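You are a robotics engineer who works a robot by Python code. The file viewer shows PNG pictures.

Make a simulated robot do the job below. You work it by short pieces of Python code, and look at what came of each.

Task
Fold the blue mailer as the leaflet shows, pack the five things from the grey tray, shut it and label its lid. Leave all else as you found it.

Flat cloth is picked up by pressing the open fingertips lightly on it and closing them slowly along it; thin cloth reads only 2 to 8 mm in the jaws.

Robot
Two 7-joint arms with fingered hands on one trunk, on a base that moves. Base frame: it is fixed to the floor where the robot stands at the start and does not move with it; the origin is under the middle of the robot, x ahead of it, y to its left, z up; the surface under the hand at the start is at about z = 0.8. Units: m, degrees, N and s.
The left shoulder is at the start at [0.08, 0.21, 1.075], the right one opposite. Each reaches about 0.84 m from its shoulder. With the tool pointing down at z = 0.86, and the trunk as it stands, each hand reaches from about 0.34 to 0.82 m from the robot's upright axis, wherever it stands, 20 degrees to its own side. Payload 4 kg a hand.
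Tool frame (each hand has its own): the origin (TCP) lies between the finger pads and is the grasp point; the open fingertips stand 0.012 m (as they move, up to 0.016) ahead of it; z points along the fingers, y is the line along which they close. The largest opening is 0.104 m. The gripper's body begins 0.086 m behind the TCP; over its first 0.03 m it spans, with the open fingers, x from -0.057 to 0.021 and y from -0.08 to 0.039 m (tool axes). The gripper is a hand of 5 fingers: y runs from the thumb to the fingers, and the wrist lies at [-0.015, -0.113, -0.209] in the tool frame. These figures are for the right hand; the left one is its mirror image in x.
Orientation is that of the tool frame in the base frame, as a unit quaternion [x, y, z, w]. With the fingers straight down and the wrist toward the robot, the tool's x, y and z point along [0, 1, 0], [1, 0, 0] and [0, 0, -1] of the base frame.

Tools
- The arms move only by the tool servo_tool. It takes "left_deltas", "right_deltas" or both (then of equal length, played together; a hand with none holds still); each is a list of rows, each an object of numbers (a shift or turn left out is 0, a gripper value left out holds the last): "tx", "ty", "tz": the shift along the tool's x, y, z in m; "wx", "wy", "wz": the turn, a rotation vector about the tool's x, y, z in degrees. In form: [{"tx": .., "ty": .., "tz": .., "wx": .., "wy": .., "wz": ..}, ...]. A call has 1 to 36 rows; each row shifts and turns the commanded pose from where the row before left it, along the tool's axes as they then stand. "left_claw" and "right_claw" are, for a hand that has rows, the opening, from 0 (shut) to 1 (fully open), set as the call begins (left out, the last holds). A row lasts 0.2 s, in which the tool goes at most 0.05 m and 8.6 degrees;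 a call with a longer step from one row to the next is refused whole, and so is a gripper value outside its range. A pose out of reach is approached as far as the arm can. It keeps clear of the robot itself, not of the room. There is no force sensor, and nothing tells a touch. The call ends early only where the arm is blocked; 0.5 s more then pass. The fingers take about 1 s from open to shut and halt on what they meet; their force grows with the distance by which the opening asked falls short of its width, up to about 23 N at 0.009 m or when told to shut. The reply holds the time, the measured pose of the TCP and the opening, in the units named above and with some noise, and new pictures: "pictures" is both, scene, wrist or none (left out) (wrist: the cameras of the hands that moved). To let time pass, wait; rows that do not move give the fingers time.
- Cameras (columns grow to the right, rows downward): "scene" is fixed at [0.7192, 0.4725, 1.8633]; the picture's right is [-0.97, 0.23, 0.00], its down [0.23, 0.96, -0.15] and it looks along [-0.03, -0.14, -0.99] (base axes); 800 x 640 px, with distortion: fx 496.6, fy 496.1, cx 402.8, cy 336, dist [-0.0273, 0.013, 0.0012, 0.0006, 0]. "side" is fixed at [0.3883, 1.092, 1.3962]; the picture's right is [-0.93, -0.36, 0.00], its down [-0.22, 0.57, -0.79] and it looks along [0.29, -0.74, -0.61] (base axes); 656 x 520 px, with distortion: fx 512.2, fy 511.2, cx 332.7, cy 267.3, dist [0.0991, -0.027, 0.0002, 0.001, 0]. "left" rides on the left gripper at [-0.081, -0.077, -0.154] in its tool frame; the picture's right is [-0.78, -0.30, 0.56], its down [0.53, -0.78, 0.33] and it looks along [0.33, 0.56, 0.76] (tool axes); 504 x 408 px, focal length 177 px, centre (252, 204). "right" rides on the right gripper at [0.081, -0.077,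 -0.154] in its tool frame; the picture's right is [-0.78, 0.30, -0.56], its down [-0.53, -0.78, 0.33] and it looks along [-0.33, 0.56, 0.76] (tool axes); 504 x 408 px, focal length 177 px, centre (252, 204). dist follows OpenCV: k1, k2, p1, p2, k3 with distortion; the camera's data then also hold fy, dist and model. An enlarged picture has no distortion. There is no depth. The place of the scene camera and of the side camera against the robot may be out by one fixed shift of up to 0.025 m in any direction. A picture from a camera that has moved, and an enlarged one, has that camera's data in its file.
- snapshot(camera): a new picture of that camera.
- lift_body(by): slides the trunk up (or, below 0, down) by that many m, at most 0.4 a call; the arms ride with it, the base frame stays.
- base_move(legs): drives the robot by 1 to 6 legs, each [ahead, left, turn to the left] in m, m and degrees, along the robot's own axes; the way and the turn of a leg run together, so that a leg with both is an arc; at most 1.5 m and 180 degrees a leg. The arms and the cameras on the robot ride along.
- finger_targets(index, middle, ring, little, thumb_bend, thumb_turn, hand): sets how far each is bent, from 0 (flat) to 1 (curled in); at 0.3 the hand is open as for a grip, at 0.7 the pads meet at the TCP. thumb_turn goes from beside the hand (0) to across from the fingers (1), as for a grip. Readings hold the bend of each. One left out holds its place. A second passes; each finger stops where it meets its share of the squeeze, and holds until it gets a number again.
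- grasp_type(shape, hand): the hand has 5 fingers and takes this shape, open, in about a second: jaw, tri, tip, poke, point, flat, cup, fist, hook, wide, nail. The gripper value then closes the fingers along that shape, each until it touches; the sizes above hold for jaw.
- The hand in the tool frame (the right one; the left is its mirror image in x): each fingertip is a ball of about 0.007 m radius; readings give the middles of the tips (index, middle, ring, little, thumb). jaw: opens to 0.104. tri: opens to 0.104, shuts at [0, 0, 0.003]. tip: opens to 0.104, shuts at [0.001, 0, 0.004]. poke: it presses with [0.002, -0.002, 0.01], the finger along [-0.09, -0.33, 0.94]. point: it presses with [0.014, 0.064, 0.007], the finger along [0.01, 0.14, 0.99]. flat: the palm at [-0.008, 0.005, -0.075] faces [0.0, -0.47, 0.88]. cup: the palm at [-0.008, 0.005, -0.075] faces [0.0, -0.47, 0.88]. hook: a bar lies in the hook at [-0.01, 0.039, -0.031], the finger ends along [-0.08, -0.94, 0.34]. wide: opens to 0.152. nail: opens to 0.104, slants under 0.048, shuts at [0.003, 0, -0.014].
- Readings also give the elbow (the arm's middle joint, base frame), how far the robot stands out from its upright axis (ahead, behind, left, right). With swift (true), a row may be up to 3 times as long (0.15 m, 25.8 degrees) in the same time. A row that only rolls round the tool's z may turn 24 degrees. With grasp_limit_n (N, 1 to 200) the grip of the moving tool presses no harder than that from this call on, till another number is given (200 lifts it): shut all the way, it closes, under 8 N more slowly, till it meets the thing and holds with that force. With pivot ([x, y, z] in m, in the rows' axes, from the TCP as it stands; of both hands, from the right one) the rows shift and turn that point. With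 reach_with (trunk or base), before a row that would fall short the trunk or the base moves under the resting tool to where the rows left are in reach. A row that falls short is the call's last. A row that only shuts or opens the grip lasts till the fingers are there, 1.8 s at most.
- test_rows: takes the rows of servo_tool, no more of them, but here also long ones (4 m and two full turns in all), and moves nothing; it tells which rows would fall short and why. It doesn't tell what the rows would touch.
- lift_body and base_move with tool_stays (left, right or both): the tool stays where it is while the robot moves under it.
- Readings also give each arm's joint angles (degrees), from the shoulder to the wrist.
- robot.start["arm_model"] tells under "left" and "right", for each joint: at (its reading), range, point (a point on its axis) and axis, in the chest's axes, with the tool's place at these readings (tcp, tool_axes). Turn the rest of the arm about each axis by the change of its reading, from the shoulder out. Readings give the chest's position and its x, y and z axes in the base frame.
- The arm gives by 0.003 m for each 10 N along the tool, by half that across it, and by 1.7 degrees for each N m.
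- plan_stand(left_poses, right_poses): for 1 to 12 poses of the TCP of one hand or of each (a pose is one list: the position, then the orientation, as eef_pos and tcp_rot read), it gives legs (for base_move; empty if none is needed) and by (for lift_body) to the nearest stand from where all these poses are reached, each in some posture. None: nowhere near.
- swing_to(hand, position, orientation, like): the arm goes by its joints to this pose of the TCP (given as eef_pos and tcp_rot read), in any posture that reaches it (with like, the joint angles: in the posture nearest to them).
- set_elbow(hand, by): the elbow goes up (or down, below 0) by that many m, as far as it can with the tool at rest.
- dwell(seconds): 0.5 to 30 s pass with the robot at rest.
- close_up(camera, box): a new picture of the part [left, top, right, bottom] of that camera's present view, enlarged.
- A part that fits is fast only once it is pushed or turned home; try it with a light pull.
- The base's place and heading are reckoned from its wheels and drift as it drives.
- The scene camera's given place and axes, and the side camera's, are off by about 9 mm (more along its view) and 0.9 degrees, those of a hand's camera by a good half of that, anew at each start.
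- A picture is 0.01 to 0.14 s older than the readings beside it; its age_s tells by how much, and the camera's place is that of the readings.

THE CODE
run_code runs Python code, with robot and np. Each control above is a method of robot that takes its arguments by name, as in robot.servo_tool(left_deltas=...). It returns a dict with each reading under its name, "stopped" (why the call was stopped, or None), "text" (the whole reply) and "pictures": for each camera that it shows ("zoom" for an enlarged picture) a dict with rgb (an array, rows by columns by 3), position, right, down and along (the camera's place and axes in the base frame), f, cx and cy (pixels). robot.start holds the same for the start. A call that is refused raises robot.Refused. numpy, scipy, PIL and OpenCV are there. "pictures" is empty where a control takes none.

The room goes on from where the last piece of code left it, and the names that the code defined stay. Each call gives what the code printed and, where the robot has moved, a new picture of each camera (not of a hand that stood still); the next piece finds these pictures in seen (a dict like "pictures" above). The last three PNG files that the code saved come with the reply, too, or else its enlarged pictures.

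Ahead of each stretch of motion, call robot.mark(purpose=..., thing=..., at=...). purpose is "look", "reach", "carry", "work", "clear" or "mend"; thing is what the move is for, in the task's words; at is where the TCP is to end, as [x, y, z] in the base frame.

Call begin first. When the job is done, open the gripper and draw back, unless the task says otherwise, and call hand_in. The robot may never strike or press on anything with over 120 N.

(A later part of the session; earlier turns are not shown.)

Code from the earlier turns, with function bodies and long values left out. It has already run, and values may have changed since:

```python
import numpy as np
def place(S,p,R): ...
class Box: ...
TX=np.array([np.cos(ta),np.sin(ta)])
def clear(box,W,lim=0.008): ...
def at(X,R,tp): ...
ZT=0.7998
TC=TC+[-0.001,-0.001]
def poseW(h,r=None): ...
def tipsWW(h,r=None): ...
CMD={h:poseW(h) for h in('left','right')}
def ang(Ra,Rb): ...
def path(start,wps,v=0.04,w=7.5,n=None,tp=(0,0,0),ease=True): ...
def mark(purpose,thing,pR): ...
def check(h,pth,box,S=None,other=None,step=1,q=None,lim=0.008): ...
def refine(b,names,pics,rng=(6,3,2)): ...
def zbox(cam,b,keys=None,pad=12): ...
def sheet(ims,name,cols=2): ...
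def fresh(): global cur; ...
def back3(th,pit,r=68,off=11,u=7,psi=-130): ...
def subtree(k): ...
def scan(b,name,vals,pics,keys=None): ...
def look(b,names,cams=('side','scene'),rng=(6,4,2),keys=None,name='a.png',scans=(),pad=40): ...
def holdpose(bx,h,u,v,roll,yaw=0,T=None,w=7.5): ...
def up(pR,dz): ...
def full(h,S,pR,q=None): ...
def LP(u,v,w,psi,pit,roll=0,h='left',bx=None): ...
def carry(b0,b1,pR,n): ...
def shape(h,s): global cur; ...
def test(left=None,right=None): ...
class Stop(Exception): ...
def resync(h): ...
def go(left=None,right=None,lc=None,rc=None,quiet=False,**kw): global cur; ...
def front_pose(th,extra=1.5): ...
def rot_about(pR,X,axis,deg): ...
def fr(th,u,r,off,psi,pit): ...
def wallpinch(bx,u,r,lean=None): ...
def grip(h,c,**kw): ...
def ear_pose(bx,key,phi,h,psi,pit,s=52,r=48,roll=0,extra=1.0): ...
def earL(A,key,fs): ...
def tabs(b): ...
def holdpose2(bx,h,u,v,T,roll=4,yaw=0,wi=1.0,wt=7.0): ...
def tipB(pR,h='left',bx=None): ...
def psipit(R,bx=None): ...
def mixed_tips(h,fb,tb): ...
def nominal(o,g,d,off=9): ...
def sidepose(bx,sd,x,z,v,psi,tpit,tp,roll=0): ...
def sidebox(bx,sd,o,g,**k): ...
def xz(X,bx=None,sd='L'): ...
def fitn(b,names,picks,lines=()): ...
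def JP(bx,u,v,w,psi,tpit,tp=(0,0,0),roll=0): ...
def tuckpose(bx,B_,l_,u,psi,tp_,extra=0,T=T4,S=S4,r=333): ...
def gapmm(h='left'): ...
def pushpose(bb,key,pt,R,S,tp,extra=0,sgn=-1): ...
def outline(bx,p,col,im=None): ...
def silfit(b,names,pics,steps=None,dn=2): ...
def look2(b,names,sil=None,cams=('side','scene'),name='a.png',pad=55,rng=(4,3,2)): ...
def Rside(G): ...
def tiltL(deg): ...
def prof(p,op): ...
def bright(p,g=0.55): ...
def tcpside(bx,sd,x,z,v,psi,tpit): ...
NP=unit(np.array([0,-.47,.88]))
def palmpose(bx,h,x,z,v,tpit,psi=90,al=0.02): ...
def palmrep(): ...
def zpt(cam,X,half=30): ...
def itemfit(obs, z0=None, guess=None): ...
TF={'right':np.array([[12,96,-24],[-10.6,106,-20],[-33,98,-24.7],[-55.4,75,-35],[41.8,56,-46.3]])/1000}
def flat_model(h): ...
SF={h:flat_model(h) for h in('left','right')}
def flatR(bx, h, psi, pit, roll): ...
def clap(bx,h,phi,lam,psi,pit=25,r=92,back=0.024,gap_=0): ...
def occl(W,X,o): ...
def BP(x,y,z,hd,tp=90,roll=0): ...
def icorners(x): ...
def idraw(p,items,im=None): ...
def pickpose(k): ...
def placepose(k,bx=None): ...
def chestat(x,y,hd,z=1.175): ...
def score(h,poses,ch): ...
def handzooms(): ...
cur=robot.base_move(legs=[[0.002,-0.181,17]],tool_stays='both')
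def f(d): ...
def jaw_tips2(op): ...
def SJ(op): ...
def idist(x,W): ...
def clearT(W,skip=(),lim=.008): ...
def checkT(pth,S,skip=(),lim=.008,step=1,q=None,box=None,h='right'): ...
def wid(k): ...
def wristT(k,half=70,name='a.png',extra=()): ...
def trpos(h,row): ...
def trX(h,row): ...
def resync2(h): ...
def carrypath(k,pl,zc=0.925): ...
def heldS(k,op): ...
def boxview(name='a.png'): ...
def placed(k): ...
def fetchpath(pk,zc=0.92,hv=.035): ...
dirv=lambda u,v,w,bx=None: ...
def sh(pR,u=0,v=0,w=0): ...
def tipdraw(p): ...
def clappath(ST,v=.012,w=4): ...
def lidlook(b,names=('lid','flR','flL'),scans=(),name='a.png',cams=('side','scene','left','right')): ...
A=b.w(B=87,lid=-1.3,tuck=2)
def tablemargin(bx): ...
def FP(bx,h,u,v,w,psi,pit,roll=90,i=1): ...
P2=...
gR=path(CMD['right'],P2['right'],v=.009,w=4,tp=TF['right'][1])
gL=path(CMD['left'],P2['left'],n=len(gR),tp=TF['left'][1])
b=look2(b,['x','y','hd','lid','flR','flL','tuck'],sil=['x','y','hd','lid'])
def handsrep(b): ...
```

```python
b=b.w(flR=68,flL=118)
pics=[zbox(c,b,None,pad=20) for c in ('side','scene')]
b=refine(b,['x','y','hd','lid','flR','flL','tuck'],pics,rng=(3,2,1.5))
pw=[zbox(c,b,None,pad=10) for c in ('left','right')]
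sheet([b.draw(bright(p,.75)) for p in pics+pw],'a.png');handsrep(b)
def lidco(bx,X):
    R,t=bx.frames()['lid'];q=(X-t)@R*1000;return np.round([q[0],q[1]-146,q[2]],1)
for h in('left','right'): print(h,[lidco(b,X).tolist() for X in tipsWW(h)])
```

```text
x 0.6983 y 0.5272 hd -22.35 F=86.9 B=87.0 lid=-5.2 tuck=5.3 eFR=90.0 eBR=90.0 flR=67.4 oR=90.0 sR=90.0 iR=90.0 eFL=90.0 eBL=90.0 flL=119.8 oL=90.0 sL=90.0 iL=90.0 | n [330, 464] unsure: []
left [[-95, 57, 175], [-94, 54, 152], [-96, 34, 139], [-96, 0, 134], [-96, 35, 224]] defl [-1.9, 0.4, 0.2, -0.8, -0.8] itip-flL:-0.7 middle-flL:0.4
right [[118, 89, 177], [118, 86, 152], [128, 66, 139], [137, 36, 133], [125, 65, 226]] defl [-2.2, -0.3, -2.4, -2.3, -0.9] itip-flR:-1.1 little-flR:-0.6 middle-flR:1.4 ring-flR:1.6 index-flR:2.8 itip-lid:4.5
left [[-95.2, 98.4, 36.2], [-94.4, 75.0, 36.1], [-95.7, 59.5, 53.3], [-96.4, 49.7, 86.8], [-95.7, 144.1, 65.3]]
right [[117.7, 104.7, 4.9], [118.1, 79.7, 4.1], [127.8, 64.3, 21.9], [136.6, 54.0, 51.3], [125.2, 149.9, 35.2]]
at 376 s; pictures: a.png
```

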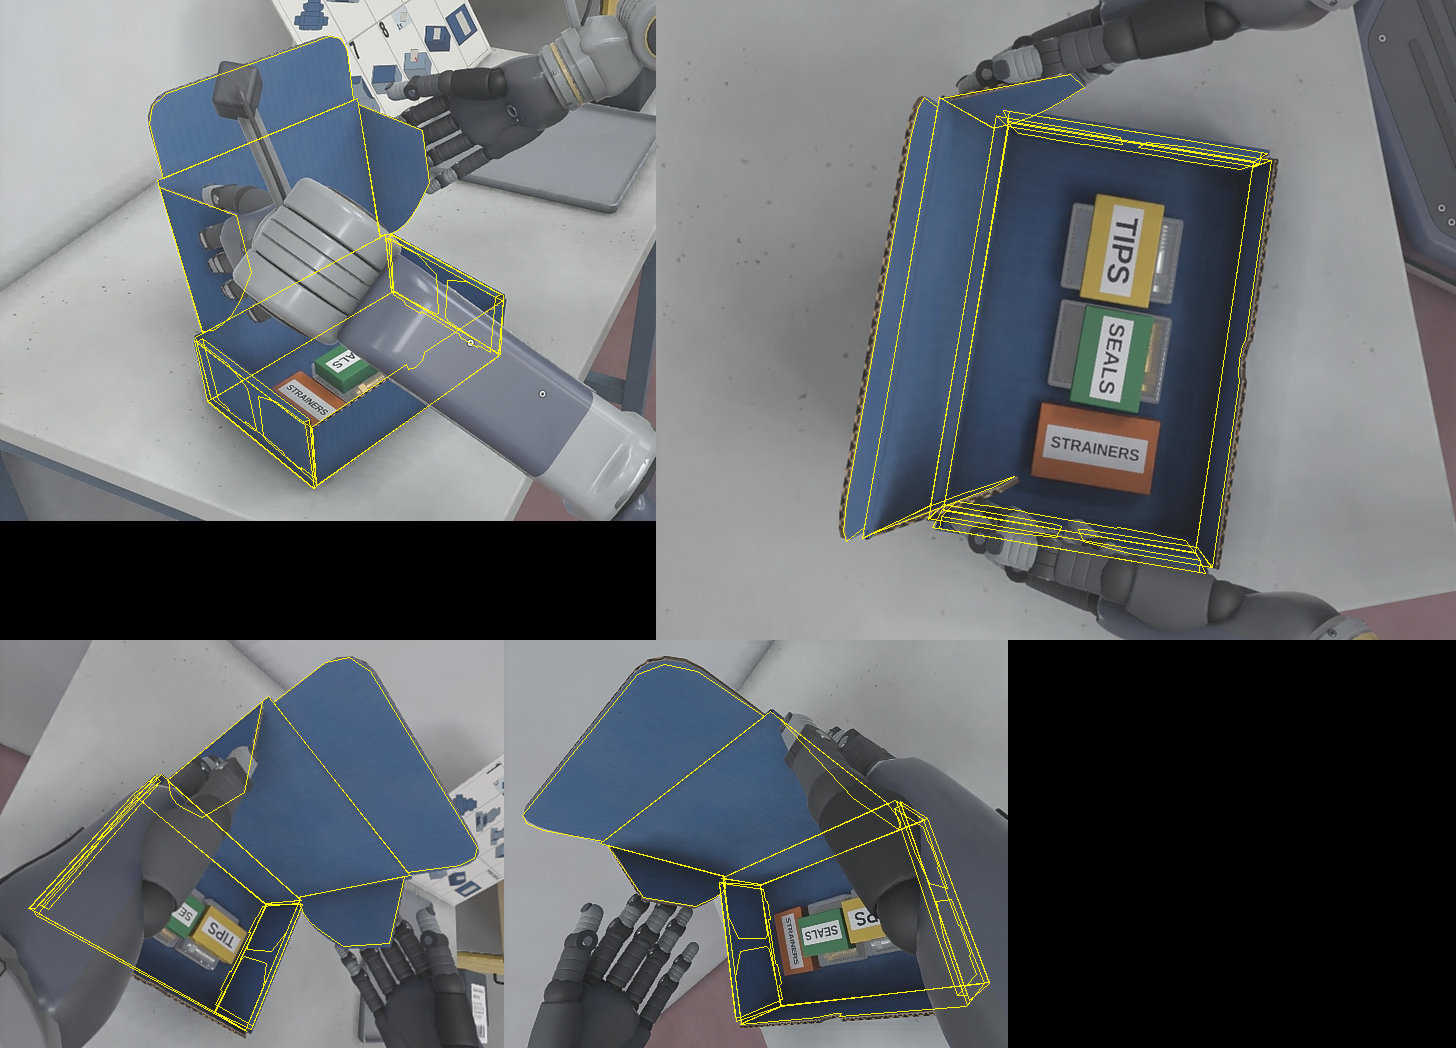

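```python
A=b
def lidpt(bx,u,r,d): return bx.pt('lid',u,146+r,d)
def lam(bx): return bx.a['lid']+bx.a['B']-90
def GP(bx,h,u,r,d,psi,rel,roll=90):
    # middle tip at lid coords; hand yawed by psi about the lid's r axis, rel = angle to the lid's normal
    sg=1 if h=='right' else -1;b0=bx.w(lid=90-bx.a['B']);pR=at(lidpt(b0,sg*u,r,d),flatR(b0,h,psi,rel,roll),TF[h][1])
    return rot_about(pR,lidpt(bx,0,0,0),dirv(1000,0,0,bx),lam(bx))
print(lam(A))
for h in('left','right'): print(h,lidco(A,CMD[h][0]+CMD[h][1]@TF[h][1]),ang(CMD[h][1],GP(A,h,110,80,0,2 if h=='left' else 20,25)[1]))
P3={'left':[GP(A,'left',112,76,35,8,27),GP(A,'left',120,78,24,14,29),GP(A,'left',120,79,8,16,31),GP(A,'left',114,80,-9,14,32)],
    'right':[GP(A,'right',117,80,2,19,27),GP(A,'right',117,80,-1,18,29),GP(A,'right',116,80,-5,16,31),GP(A,'right',114,80,-9,14,32)]}
for h in P3: check(h,P3[h],[A.w(flL=f,flR=g_) for f,g_ in((95,68),(76,69),(70,71),(74,74))],S=SF[h],lim=.006)
A2=Box(A.x+.006,A.y-.012,-9,**A.a)
for h in P3:
    L=[A.w(flL=97,flR=97),A2.w(flL=97,flR=97)]+[A2.w(flL=97,flR=97,lid=l_) for l_ in(15,35,53)]
    check(h,[GP(x,h,111,80,-9,-5,r_) for x,r_ in zip(L,(34,34,38,42,46))],L,S=SF[h],lim=.012)
```

```text
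-8.205108167584171
left [-94.1  75.3  35.5] 0.45134019985906054
right [115.4  79.9   3.7] 2.813062589944769
0 [ 32  45 -27  78  75 -88  53]  itip-flL:0.0 middle-flL:1.3 ring-flL:5.9 
1 [ 31  53 -28  66  80 -91  47]  itip-flL:-1.1 middle-flL:0.0 ring-flL:0.4 index-flL:4.0 
2 [ 28  58 -30  59  81 -91  45]  little-flL:0.2 itip-flL:1.7 ring-flL:1.7 middle-flL:2.7 index-flL:5.9 
3 [ 26  59 -31  58  81 -88  48]  little-flL:-0.7 ring-flL:2.1 middle-flL:3.7 itip-flL:4.0 middle-lid:4.4 itip-lid:4.5 
0 [-38  17  19 119  -1 -75 103]  little-flR:-2.3 itip-flR:0.6 ring-flR:1.1 middle-flR:1.7 itip-lid:3.5 middle-lid:4.8 index-flR:5.0 
1 [-38  20  20 117  -2 -78 103]  little-flR:-1.2 itip-flR:1.8 ring-flR:2.3 middle-flR:2.9 itip-lid:3.2 middle-lid:4.8 
2 [-38  23  20 115  -4 -80 105]  little-flR:-0.7 ring-flR:2.7 itip-flR:3.0 middle-flR:3.4 itip-lid:3.5 middle-lid:4.3 
3 [-39  25  20 113  -7 -81 107]  little-flR:-0.7 ring-flR:2.1 middle-flR:3.7 itip-flR:4.0 middle-lid:4.4 itip-lid:4.5 
0 [ 24  50 -31  78  61 -80  73]  little-flL:-3.3 ring-flL:-2.7 middle-flL:-0.8 itip-flL:0.2 middle-lid:0.3 index-flL:0.5 itip-lid:1.2 
1 [ 25  45 -33  89  48 -76  90]  little-flL:-3.3 ring-flL:-2.7 middle-flL:-0.8 itip-flL:0.2 middle-lid:0.3 index-flL:0.5 itip-lid:1.2 
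2 [ 34  25 -35 102  49 -62  74]  little-flL:-3.2 ring-flL:-2.7 middle-flL:-0.7 middle-lid:0.4 index-flL:1.1 itip-flL:1.1 thumb-tuck:1.7 
3 [ 42   6 -35 103  66 -50  39]  little-flL:-3.2 ring-flL:-2.7 middle-flL:-0.5 middle-lid:0.5 index-flL:1.8 thumb-tuck:1.9 itip-flL:2.2 
4 [ 46  -3 -32  94  94 -50  -1]  little-flL:-3.2 ring-flL:-2.7 middle-flL:-0.4 little-sL:0.1 middle-lid:0.6 little-oL:1.5 thumb-tuck:2.1 
0 [-46  34  17 101 -32 -85 128]  little-flR:-3.3 ring-flR:-2.7 middle-flR:-0.8 itip-flR:0.2 middle-lid:0.3 index-flR:0.5 itip-lid:1.2 
1 [-39  35  21 101 -15 -81 109]  little-flR:-3.3 ring-flR:-2.7 middle-flR:-0.8 itip-flR:0.2 middle-lid:0.3 index-flR:0.5 itip-lid:1.2 
2 [-47  16  18 110 -26 -61 120]  little-flR:-3.2 ring-flR:-2.7 middle-flR:-0.7 middle-lid:0.4 index-flR:1.1 itip-flR:1.1 thumb-tuck:1.7 
3 [-54   1  14 108 -54 -42 147]  little-flR:-3.2 ring-flR:-2.7 middle-flR:-0.5 middle-lid:0.5 index-flR:1.8 thumb-tuck:1.9 itip-flR:2.2 
4 [ 16 -10 -52 102 -90 -28 171] IK!0.021 little-flR:-3.2 ring-flR:-2.7 middle-flR:-0.4 little-sR:0.1 middle-lid:0.6 little-oR:1.5 thumb-tuck:2.1
at 376 s; pictures: none, as the robot has not moved
```

```python
gL=path(CMD['left'],P3['left'],v=.009,w=4,tp=TF['left'][1]);gR=path(CMD['right'],P3['right'],n=len(gL),tp=TF['right'][1]);print(len(gL))
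mark('work','side flaps of the lid',P3['right'][-1])
go(left=gL,right=gR)
b=look2(A.w(flR=74,flL=74),['x','y','hd','lid','flR','flL','tuck'],sil=['x','y','hd','lid'])
handsrep(b)
for h in('left','right'): print(h,[lidco(b,X).tolist() for X in tipsWW(h)])
sheet([tipdraw(zpt('scene',b.pt('flL',-125,238,0),35)),tipdraw(zpt('scene',b.pt('flR',125,238,0),35))],'b.png')
```

```text
9
left tcp [0.7479 0.5768 1.0149] off mm [-0.3  0.4  0.3] deg 0.5 open 0.0 q [ 24  58 -26  59  76 -90  48] elbow [0.43 0.76 1.  ]
right tcp [0.6978 0.4586 1.0133] off mm [-1.4  1.5 -1.3] deg 0.3 open 0.0 q [-38  25  19 114  -7 -82 108] elbow [0.34 0.3  0.89]
x 0.7099 y 0.5333 hd -27.59 F=86.9 B=87.0 lid=-6.0 tuck=4.7 eFR=90.0 eBR=90.0 flR=65.7 oR=90.0 sR=90.0 iR=90.0 eFL=90.0 eBL=90.0 flL=88.5 oL=90.0 sL=90.0 iL=90.0 | n [344, 607] unsure: []
left [[-113, 86, 175], [-113, 80, 149], [-116, 59, 139], [-120, 25, 139], [-117, 70, 225]] defl [-1.4, -0.7, 0.1, -0.8, -0.8] itip-flL:-2.7 middle-flL:-1.4 ring-flL:1.2 itip-lid:2.3 index-flL:4.0 little-flL:4.8 middle-lid:5.1
right [[109, 103, 172], [115, 99, 148], [121, 80, 139], [133, 46, 137], [122, 89, 225]] defl [4.2, 0.1, 0.7, -1.2, -0.9] little-flR:-1.9 ring-flR:2.8 itip-flR:4.0 itip-lid:4.5 middle-flR:4.5 middle-lid:5.1
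left [[-112.6, 102.1, 8.7], [-113.2, 76.1, 11.0], [-115.6, 62.4, 29.9], [-119.8, 57.7, 63.9], [-116.8, 149.1, 32.1]]
right [[108.9, 102.2, -8.5], [115.1, 78.3, -8.2], [121.1, 65.8, 9.5], [132.6, 59.0, 42.0], [121.7, 151.9, 13.2]]
at 378 s; pictures: scene, right, left, side, a.png, b.png
```

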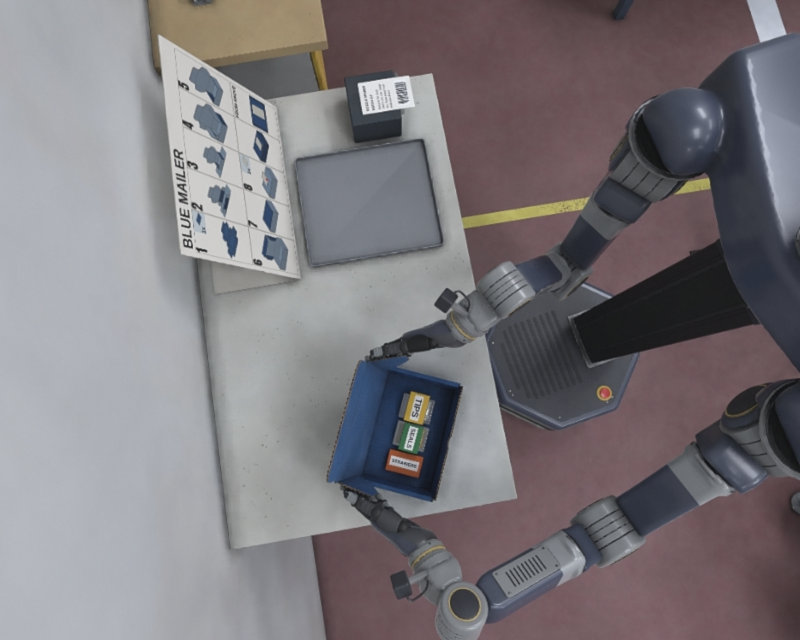

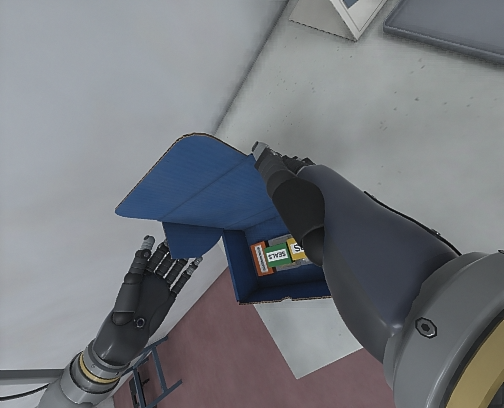

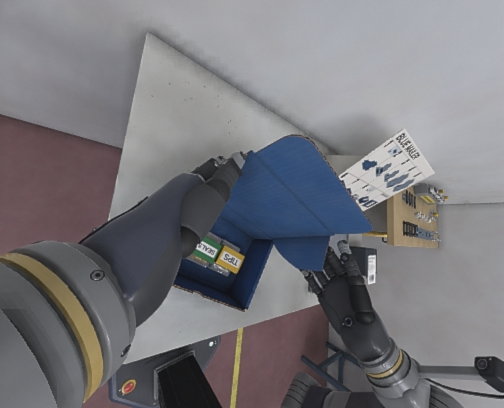

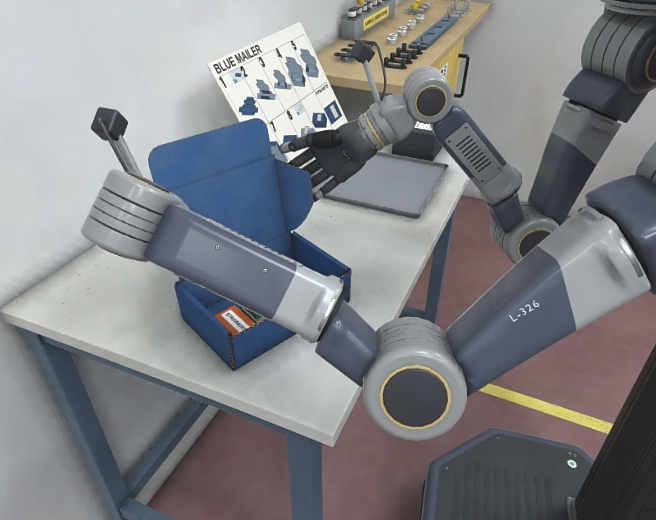

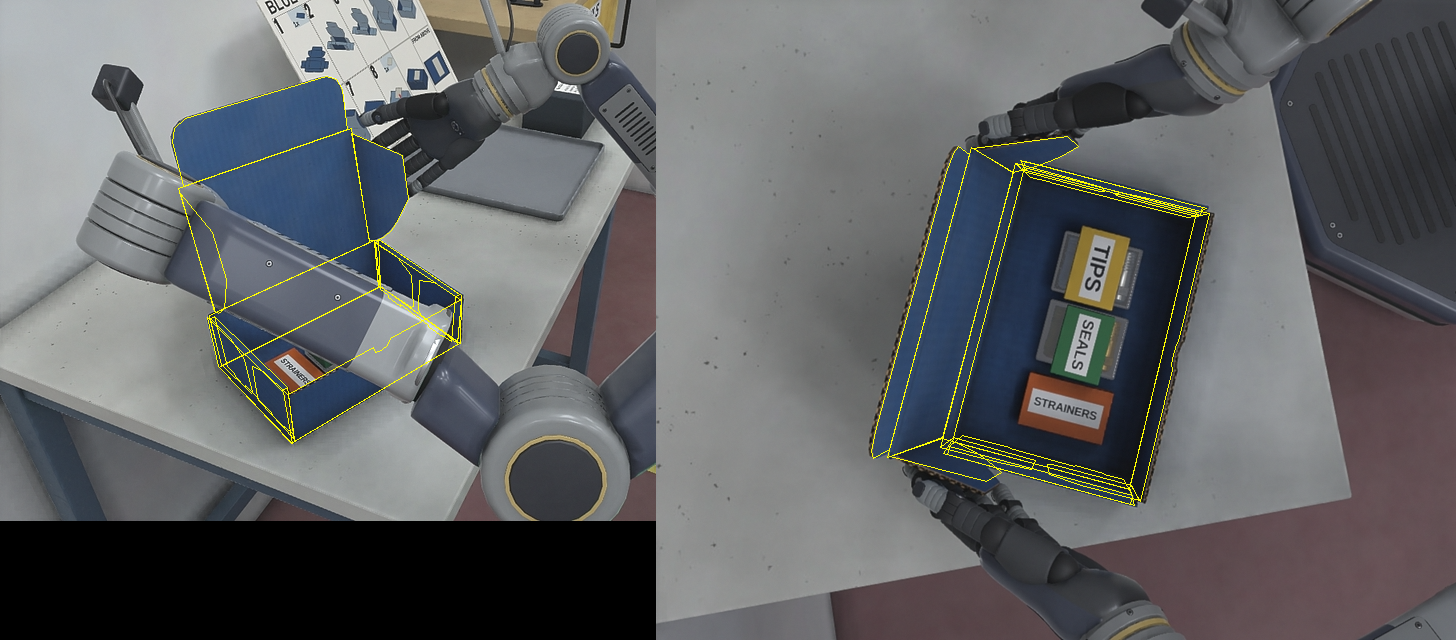

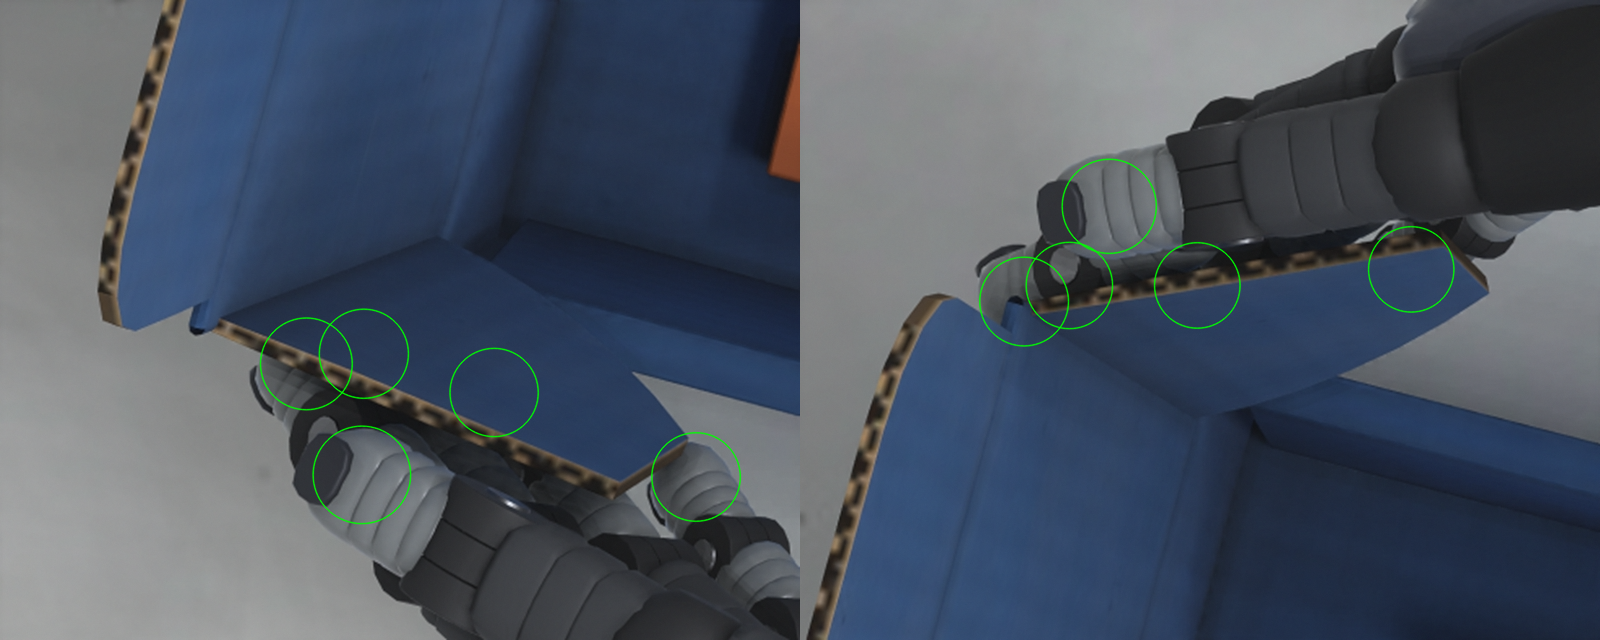

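```python
A=b.w(flL=82)
PLf=[GP(A,'left',117,77,12,19,31,82),GP(A,'left',118,79,1,22,32,83),GP(A,'left',114,80,-10,20,32,88)]
check('left',PLf,[A.w(flL=f) for f in(70,66,67)],S=SF['left'],lim=.008)
gL=path(CMD['left'],PLf,v=.008,w=4,tp=TF['left'][1]);print(len(gL))
mark('mend','left side flap of the lid',PLf[-1])
go(left=gL)
b=look2(A.w(flR=66,flL=68),['x','y','hd','lid','flR','flL','tuck'],sil=['x','y','hd','lid'])
handsrep(b)
for h in('left','right'): print(h,[lidco(b,X).tolist() for X in tipsWW(h)])
sheet([tipdraw(zpt('scene',b.pt('flL',-125,238,0),35)),tipdraw(zpt('scene',b.pt('flR',125,238,0),35))],'b.png')
```

```text
0 [ 22  68 -29  39  81 -98  26]  itip-flL:-5.8 middle-flL:-1.5 index-flL:-0.9 ring-flL:1.6 itip-lid:4.9 little-flL:6.0 
1 [ 19  74 -30  27  83 -99  20]  itip-flL:-1.0 itip-lid:1.2 middle-flL:2.8 index-flL:3.6 little-flL:5.1 ring-flL:5.2 middle-lid:5.8 
2 [ 19  72 -29  30  84 -96  28]  little-flL:1.0 ring-flL:3.6 itip-flL:4.0 itip-lid:4.5 middle-flL:4.6 middle-lid:5.2 index-flL:6.2 
9
left tcp [0.7644 0.5866 1.0136] off mm [-0.7 -0.5 -0.5] deg 0.3 open 0.0958 q [ 18  71 -26  31  80 -97  28] elbow [0.48 0.76 1.06]
x 0.7100 y 0.5336 hd -27.53 F=86.9 B=87.0 lid=-1.1 tuck=3.6 eFR=90.0 eBR=90.0 flR=55.9 oR=90.0 sR=90.0 iR=90.0 eFL=90.0 eBL=90.0 flL=64.1 oL=90.0 sL=90.0 iL=90.0 | n [268, 647] unsure: []
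left [[-110, 107, 175], [-111, 101, 150], [-120, 82, 138], [-132, 49, 138], [-118, 93, 224]] defl [-0.2, 1.7, 0.0, -0.8, -0.8] little-flL:-0.1 ring-flL:4.2
right [[110, 102, 173], [115, 99, 148], [121, 80, 139], [137, 49, 137], [122, 89, 225]] defl [3.8, 0.1, 0.7, -6.4, -0.9] little-flR:-7.2 ring-flR:0.9
left [[-109.8, 103.9, -20.8], [-110.7, 78.6, -16.6], [-120.1, 66.1, 1.6], [-132.1, 63.7, 34.3], [-118.3, 152.0, -3.3]]
right [[109.6, 102.4, -16.5], [115.1, 77.3, -14.8], [121.2, 66.4, 3.9], [137.4, 62.3, 34.2], [121.9, 152.5, 0.0]]
at 381 s; pictures: scene, left, side, a.png, b.png
```

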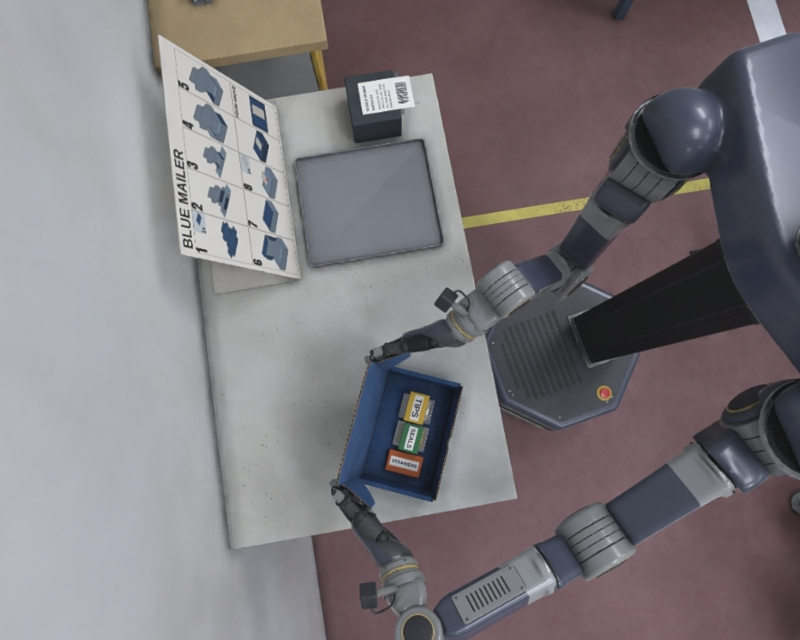

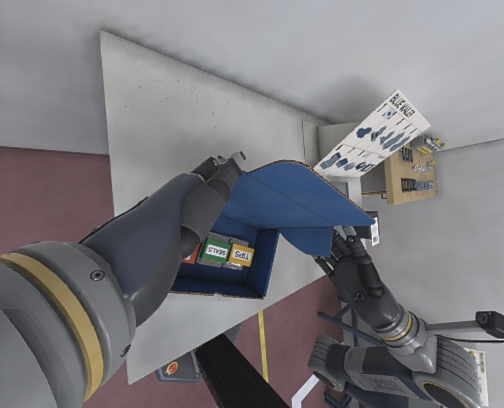

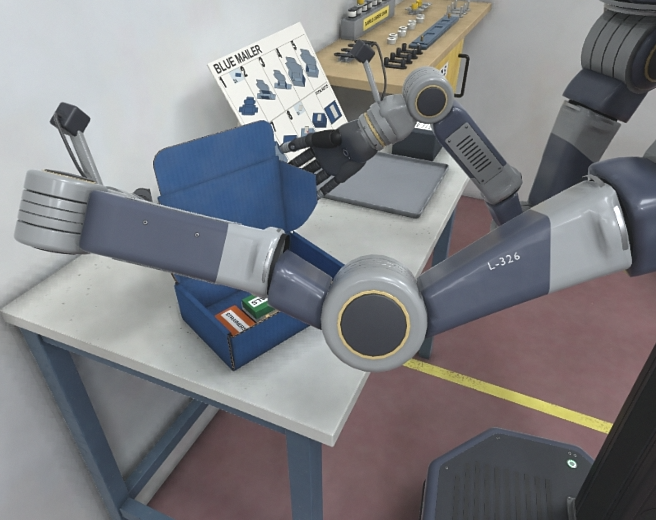

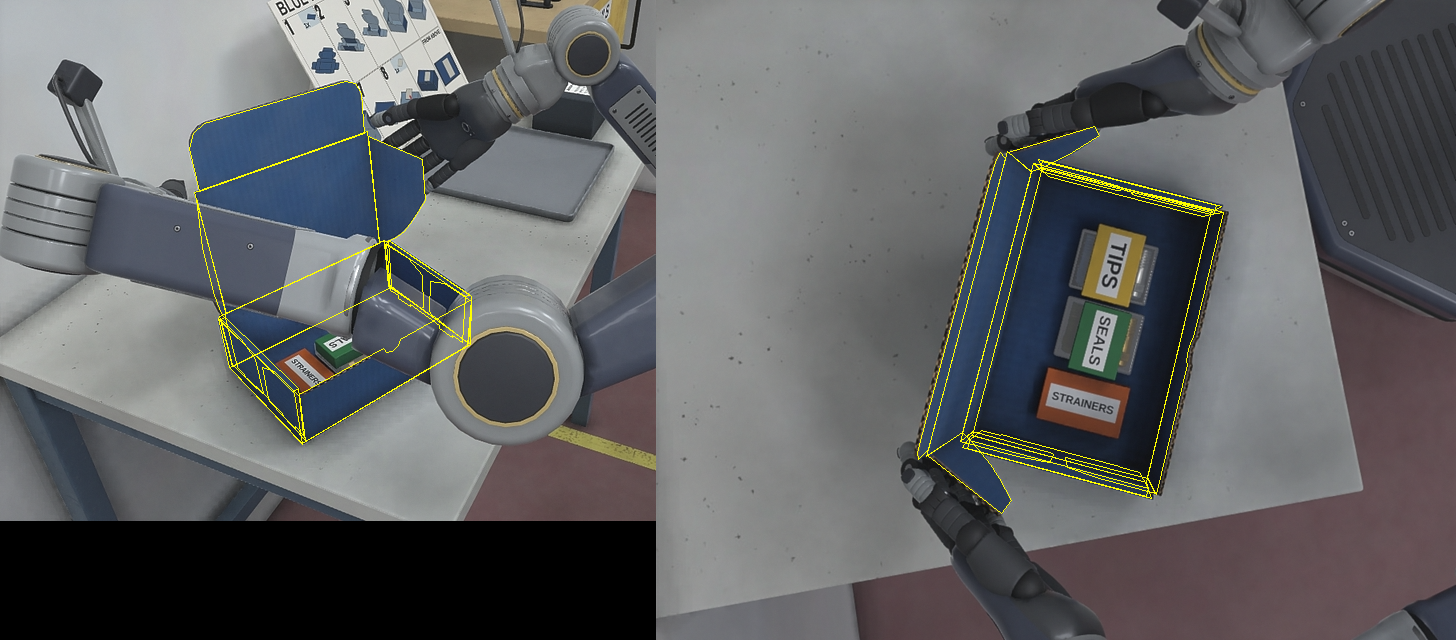

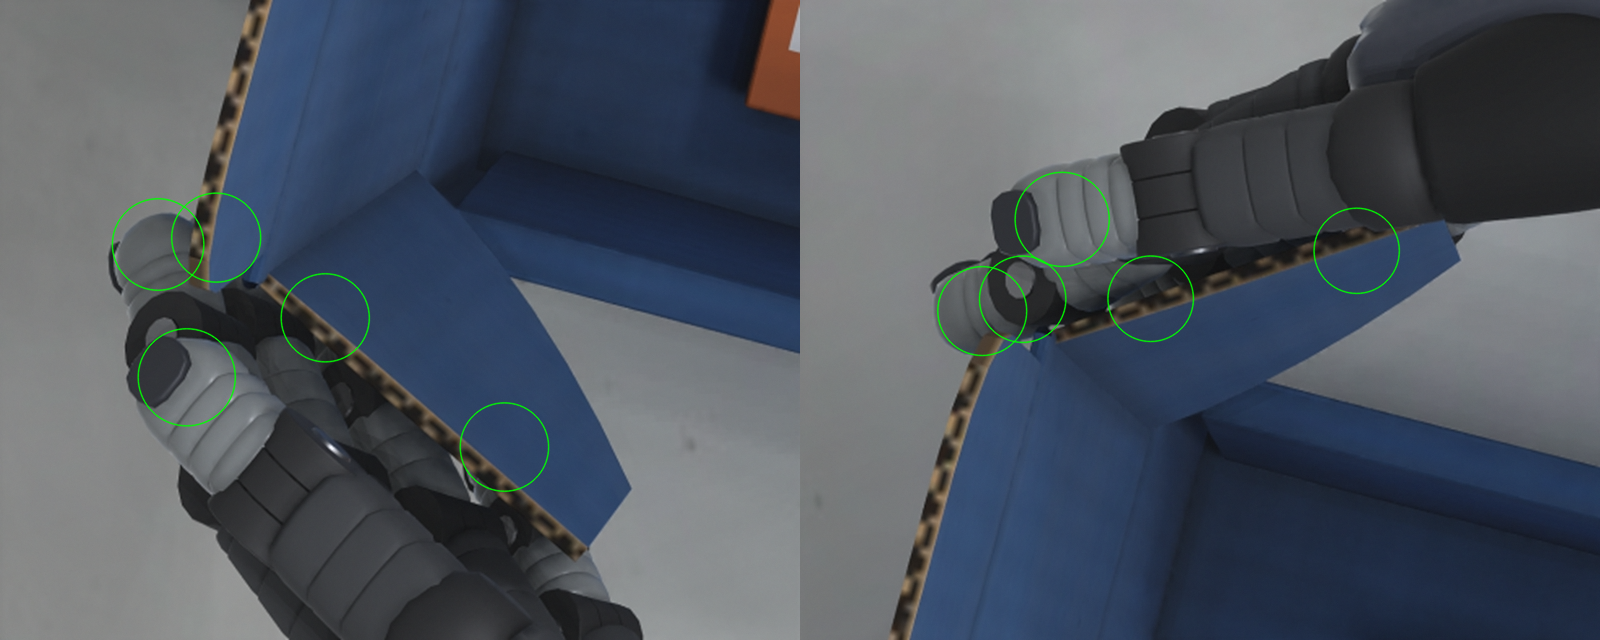

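```python
A=b
SQ=[(110,10,34),(106,0,35),(103,-12,36)]
P4={h:[GP(A,h,u,79,-15,ps,rl) for u,ps,rl in SQ] for h in('left','right')}
for h in P4: check(h,P4[h],[A.w(flL=f,flR=f) for f in(73,84,97)],S=SF[h],lim=.004)
gL=path(CMD['left'],P4['left'],v=.008,w=4.5,tp=TF['left'][1]);gR=path(CMD['right'],P4['right'],n=len(gL),tp=TF['right'][1]);print(len(gL))
A2=Box(A.x+.004,A.y-.025,-4,**A.a)
for h in P4:
    L=[A2.w(flL=97,flR=97,lid=l_) for l_ in(-1,15,31,49)]
    check(h,[GP(x,h,103,79,-15,-12,r_) for x,r_ in zip(L,(36,40,46,60))],L,S=SF[h],lim=.0)
print(test(gL,gR))
```

```text
0 [ 22  59 -26  54  77 -88  43]  little-flL:-7.2 ring-flL:-1.6 ring-lid:2.3 middle-flL:2.7 middle-lid:3.5 index-flL:4.0 itip-flL:4.0 
1 [ 24  54 -29  67  71 -81  58]  little-flL:-8.0 ring-flL:-7.4 middle-flL:-3.1 ring-lid:-3.0 thumb-tuck:-2.3 middle-lid:-2.0 index-flL:-1.9 
2 [ 23  49 -33  78  59 -74  75]  ring-flL:-9.1 little-flL:-8.7 middle-flL:-8.2 thumb-tuck:-8.0 middle-lid:-7.7 index-flL:-7.5 index-lid:-6.3 
0 [-44  26  16 109 -22 -79 119]  little-flR:-7.2 ring-flR:-1.6 ring-lid:2.3 middle-flR:2.7 middle-lid:3.5 index-flR:4.0 itip-flR:4.0 
1 [-48  32  16 101 -35 -81 130]  little-flR:-8.0 ring-flR:-7.4 middle-flR:-3.1 ring-lid:-3.0 thumb-tuck:-2.3 middle-lid:-2.0 index-flR:-1.9 
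2 [-51  40  17  90 -48 -84 142]  ring-flR:-9.1 little-flR:-8.7 middle-flR:-8.2 thumb-tuck:-8.0 middle-lid:-7.7 index-flR:-7.5 index-lid:-6.3 
9
0 [ 20  41 -36  94  31 -72 106]  ring-flL:-9.1 little-flL:-8.7 middle-flL:-8.2 thumb-tuck:-8.0 middle-lid:-7.7 index-flL:-7.5 index-lid:-6.3 
1 [ 27  26 -38 105  27 -59  98]  ring-flL:-9.1 little-flL:-8.7 middle-flL:-8.2 thumb-tuck:-8.2 middle-lid:-7.5 index-flL:-6.7 index-lid:-5.6 
2 [ 34  11 -40 109  33 -44  80]  ring-flL:-9.1 little-flL:-8.9 middle-flL:-8.2 thumb-tuck:-8.2 middle-lid:-6.9 index-flL:-5.4 index-lid:-4.3 
3 [ 41   1 -40 109  48 -41  59]  thumb-tuck:-9.7 ring-flL:-9.0 little-flL:-8.9 middle-flL:-6.8 middle-lid:-5.5 index-flL:-1.0 index-lid:-0.7 
0 [-38  36  18  96 -19 -76 113]  ring-flR:-9.1 little-flR:-8.7 middle-flR:-8.2 thumb-tuck:-8.0 middle-lid:-7.7 index-flR:-7.5 index-lid:-6.3 
1 [-44  22  16 104 -25 -62 120]  ring-flR:-9.1 little-flR:-8.7 middle-flR:-8.2 thumb-tuck:-8.2 middle-lid:-7.5 index-flR:-6.7 index-lid:-5.6 
2 [-48  10  16 107 -36 -47 134]  ring-flR:-9.1 little-flR:-8.9 middle-flR:-8.2 thumb-tuck:-8.2 middle-lid:-6.9 index-flR:-5.4 index-lid:-4.3 
3 [-51   2  15 108 -45 -40 146]  thumb-tuck:-9.7 ring-flR:-9.0 little-flR:-8.9 middle-flR:-6.8 middle-lid:-5.5 index-flR:-1.0 index-lid:-0.7 
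every row is in reach
True
at 381 s; pictures: scene, side
```

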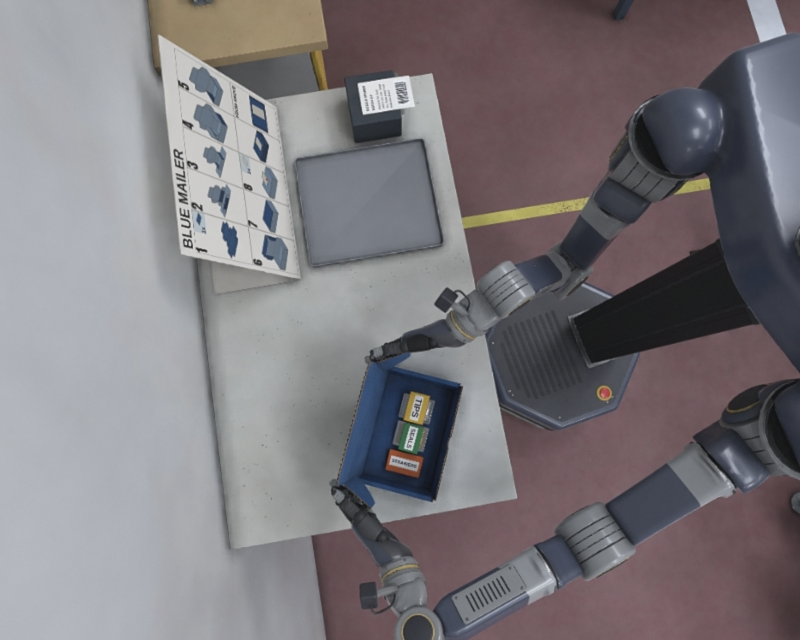

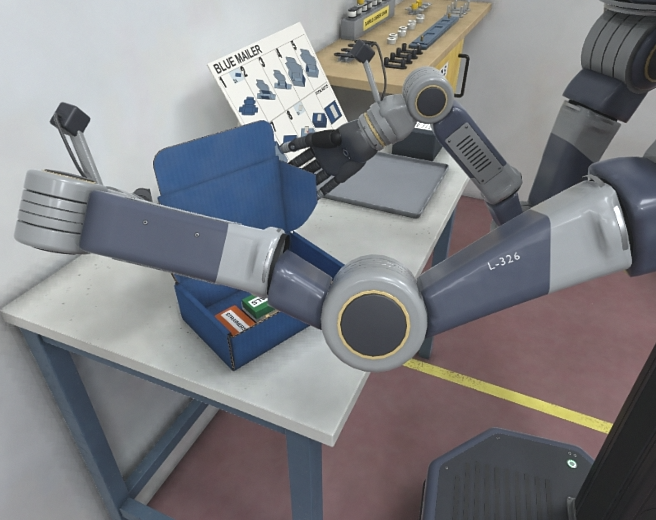

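```python
mark('work','side flaps of the lid',P4['right'][-1])
go(left=gL,right=gR)
b=look2(A.w(flR=97,flL=97),['x','y','hd','lid','flR','flL','tuck'],sil=['x','y','hd','lid'])
handsrep(b)
for h in('left','right'): print(h,[lidco(b,X).tolist() for X in tipsWW(h)])
sheet([tipdraw(zpt('scene',b.pt('flL',-125,238,0),35)),tipdraw(zpt('scene',b.pt('flR',125,238,0),35))],'b.png')
```

```text
left tcp [0.7724 0.5344 1.0108] off mm [ 0.7  5.7 -0.4] deg 1.0 open 0.0 q [ 22  49 -31  79  57 -75  75] elbow [0.41 0.75 0.96]
right tcp [0.7467 0.4833 1.0101] off mm [-2.7 -2.5 -1.1] deg 1.2 open 0.0961 q [-48  39  13  90 -47 -86 143] elbow [0.37 0.36 0.93]
x 0.7094 y 0.5340 hd -26.47 F=86.9 B=87.0 lid=-3.4 tuck=4.3 eFR=90.0 eBR=90.0 flR=105.2 oR=90.0 sR=90.0 iR=90.0 eFL=90.0 eBL=90.0 flL=112.2 oL=90.0 sL=90.0 iL=90.0 | n [282, 159] unsure: ['flR']
left [[-108, 106, 174], [-108, 99, 150], [-108, 78, 139], [-97, 46, 139], [-104, 89, 225]] defl [-0.9, 0.0, -3.4, -1.3, -0.8] ring-flL:-6.3 middle-flL:-4.6 middle-lid:-3.4 index-flL:-3.2 itip-flL:-3.2 thumb-tuck:-2.8 index-lid:-2.5
right [[111, 102, 175], [111, 96, 151], [109, 74, 139], [99, 42, 138], [106, 86, 225]] defl [-1.9, -1.3, -4.0, -3.1, -0.8] little-flR:-6.2 ring-flR:-5.3 middle-flR:-3.3 itip-flR:-2.4 index-flR:-2.2 middle-lid:-1.9 itip-lid:-1.2
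left [[-108.3, 104.0, -15.5], [-107.8, 79.4, -11.4], [-107.6, 66.0, 8.4], [-97.0, 62.4, 40.3], [-104.3, 152.6, 6.8]]
right [[111.2, 104.5, -11.6], [111.1, 79.8, -8.3], [109.4, 65.6, 11.8], [98.9, 61.5, 44.0], [105.6, 152.2, 9.2]]
at 384 s; pictures: scene, right, left, side, a.png, b.png
```

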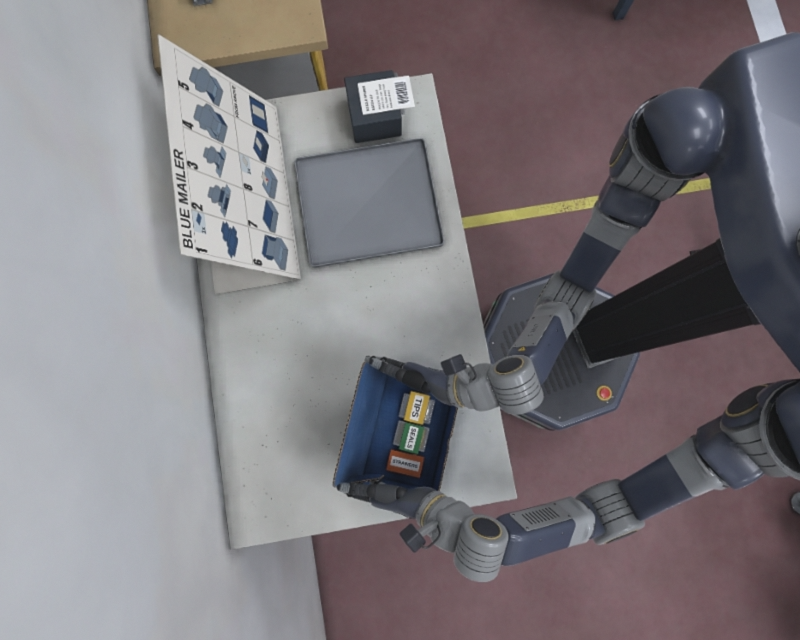

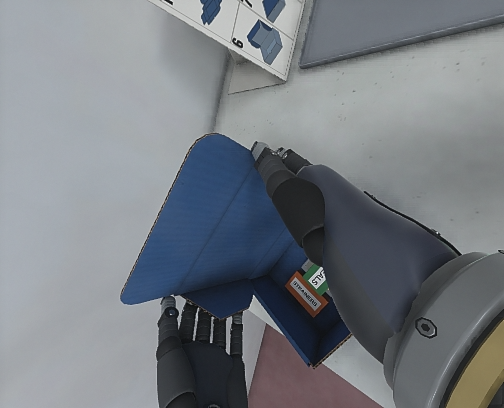

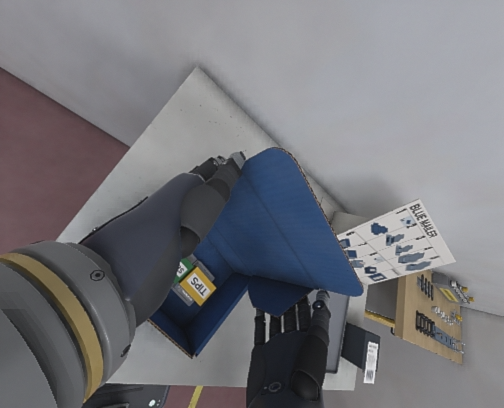

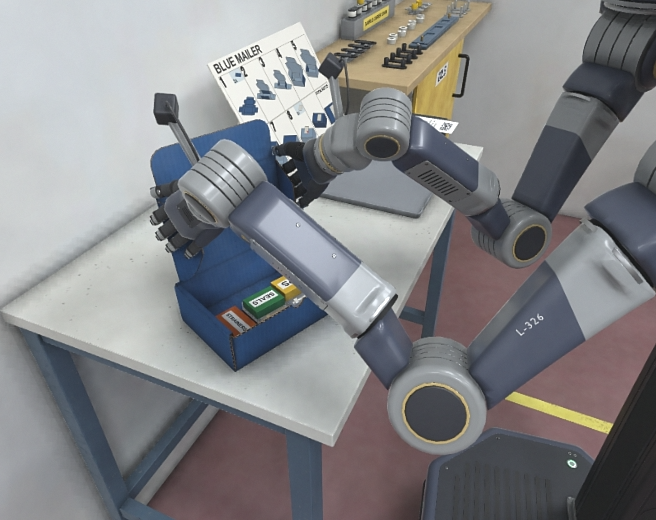

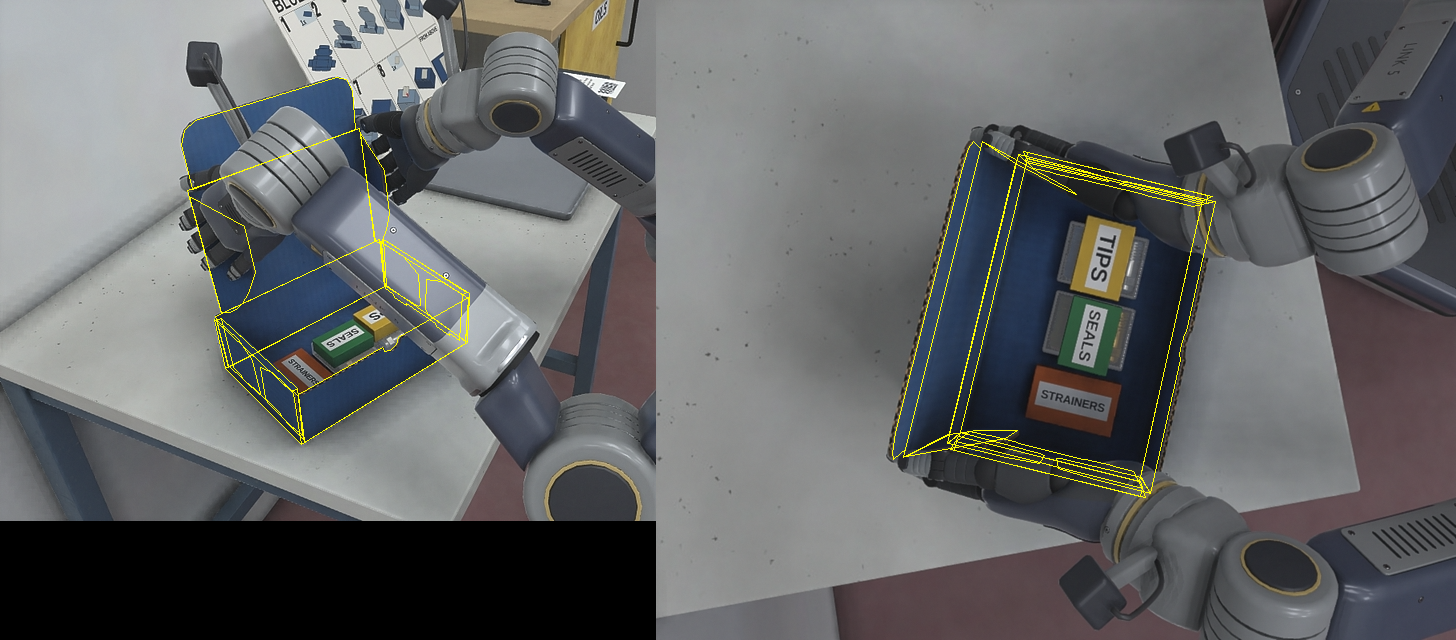

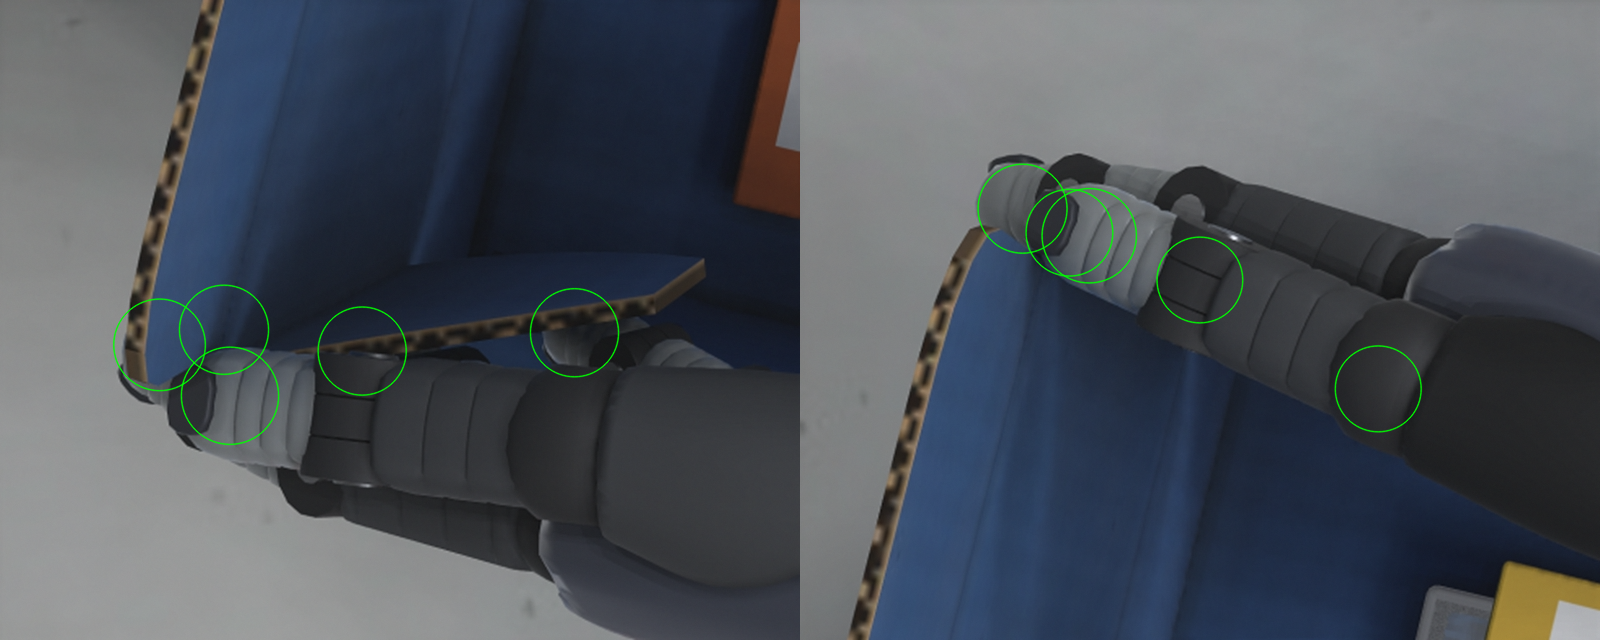

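```python
A=b.w(flR=108,flL=111,lid=-2)
A2=Box(A.x+.004,A.y-.025,-5,**A.a)
def boxmix(b0,b1,f): return Box(b0.x+(b1.x-b0.x)*f,b0.y+(b1.y-b0.y)*f,b0.hd+(b1.hd-b0.hd)*f,**{k:b0.a[k]+(b1.a[k]-b0.a[k])*f for k in b0.a if k!='base'})
for h in('left','right'): print(h,lidco(A,CMD[h][0]+CMD[h][1]@TF[h][1]))
P5={h:[GP(A,h,98,79,-14,-7,36)]+[GP(boxmix(A,A2,f),h,98,79,-14,-7,36) for f in(.33,.67,1)] for h in('left','right')}
s1={h:path(CMD[h],P5[h][:1],n=2,tp=TF[h][1]) for h in P5};s2={h:path(P5[h][0],P5[h][1:],n=8,tp=TF[h][1]) for h in P5}
print([len(s1[h]) for h in s1],[len(s2[h]) for h in s2])
mark('work','blue mailer (turn it square)',P5['right'][-1])
go(left=s1['left']+s2['left'],right=s1['right']+s2['right'])
b=look2(A2.w(flR=103,flL=103),['x','y','hd','lid','flR','flL','tuck'],sil=['x','y','hd','lid'])
handsrep(b)
for h in('left','right'): print(h,[lidco(b,X).tolist() for X in tipsWW(h)])
sheet([tipdraw(zpt('scene',b.pt('flL',-125,238,0),35)),tipdraw(zpt('scene',b.pt('flR',125,238,0),35))],'b.png')
```

```text
left [-101.1   79.5  -16.4]
right [104.9  79.1 -12.6]
[2, 2] [8, 8]
left tcp [0.769  0.5373 1.0116] off mm [ 2.2  9.4 -0.6] deg 1.7 open 0.096 q [ 22  43 -35  93  37 -74  99] elbow [0.39 0.74 0.94]
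right tcp [0.7615 0.4742 1.0098] off mm [-1.2 -6.9 -2.4] deg 2.2 open 0.0961 q [-37  36  18  98 -15 -80 109] elbow [0.38 0.33 0.92]
x 0.7140 y 0.5110 hd -4.92 F=86.9 B=87.0 lid=-4.0 tuck=4.2 eFR=90.0 eBR=90.0 flR=103.3 oR=90.0 sR=90.0 iR=90.0 eFL=90.0 eBL=90.0 flL=113.1 oL=90.0 sL=90.0 iL=90.0 | n [341, 200] unsure: ['flR']
left [[-106, 106, 175], [-106, 99, 152], [-105, 77, 140], [-100, 43, 140], [-103, 90, 226]] defl [0.4, 1.5, 0.1, -1.6, 0.3] ring-flL:-4.6 middle-flL:-4.2 index-flL:-3.3 itip-flL:-3.3 middle-lid:-3.2 index-lid:-2.4 itip-lid:-2.4
right [[109, 102, 174], [111, 95, 149], [108, 75, 139], [100, 42, 140], [106, 87, 225]] defl [-0.4, -1.2, -0.4, 1.5, -0.9] ring-flR:-3.3 middle-flR:-2.4 little-flR:-2.2 itip-flR:-2.0 index-flR:-1.7 middle-lid:-1.3 itip-lid:-0.9
left [[-106.2, 105.0, -14.5], [-106.1, 81.2, -10.4], [-105.2, 66.7, 9.5], [-100.4, 62.7, 43.3], [-103.4, 154.1, 7.6]]
right [[109.2, 103.2, -11.0], [111.1, 78.2, -7.2], [108.1, 65.9, 11.8], [99.6, 62.3, 44.5], [106.3, 152.7, 10.3]]
at 386 s; pictures: scene, right, left, side, a.png, b.png
```

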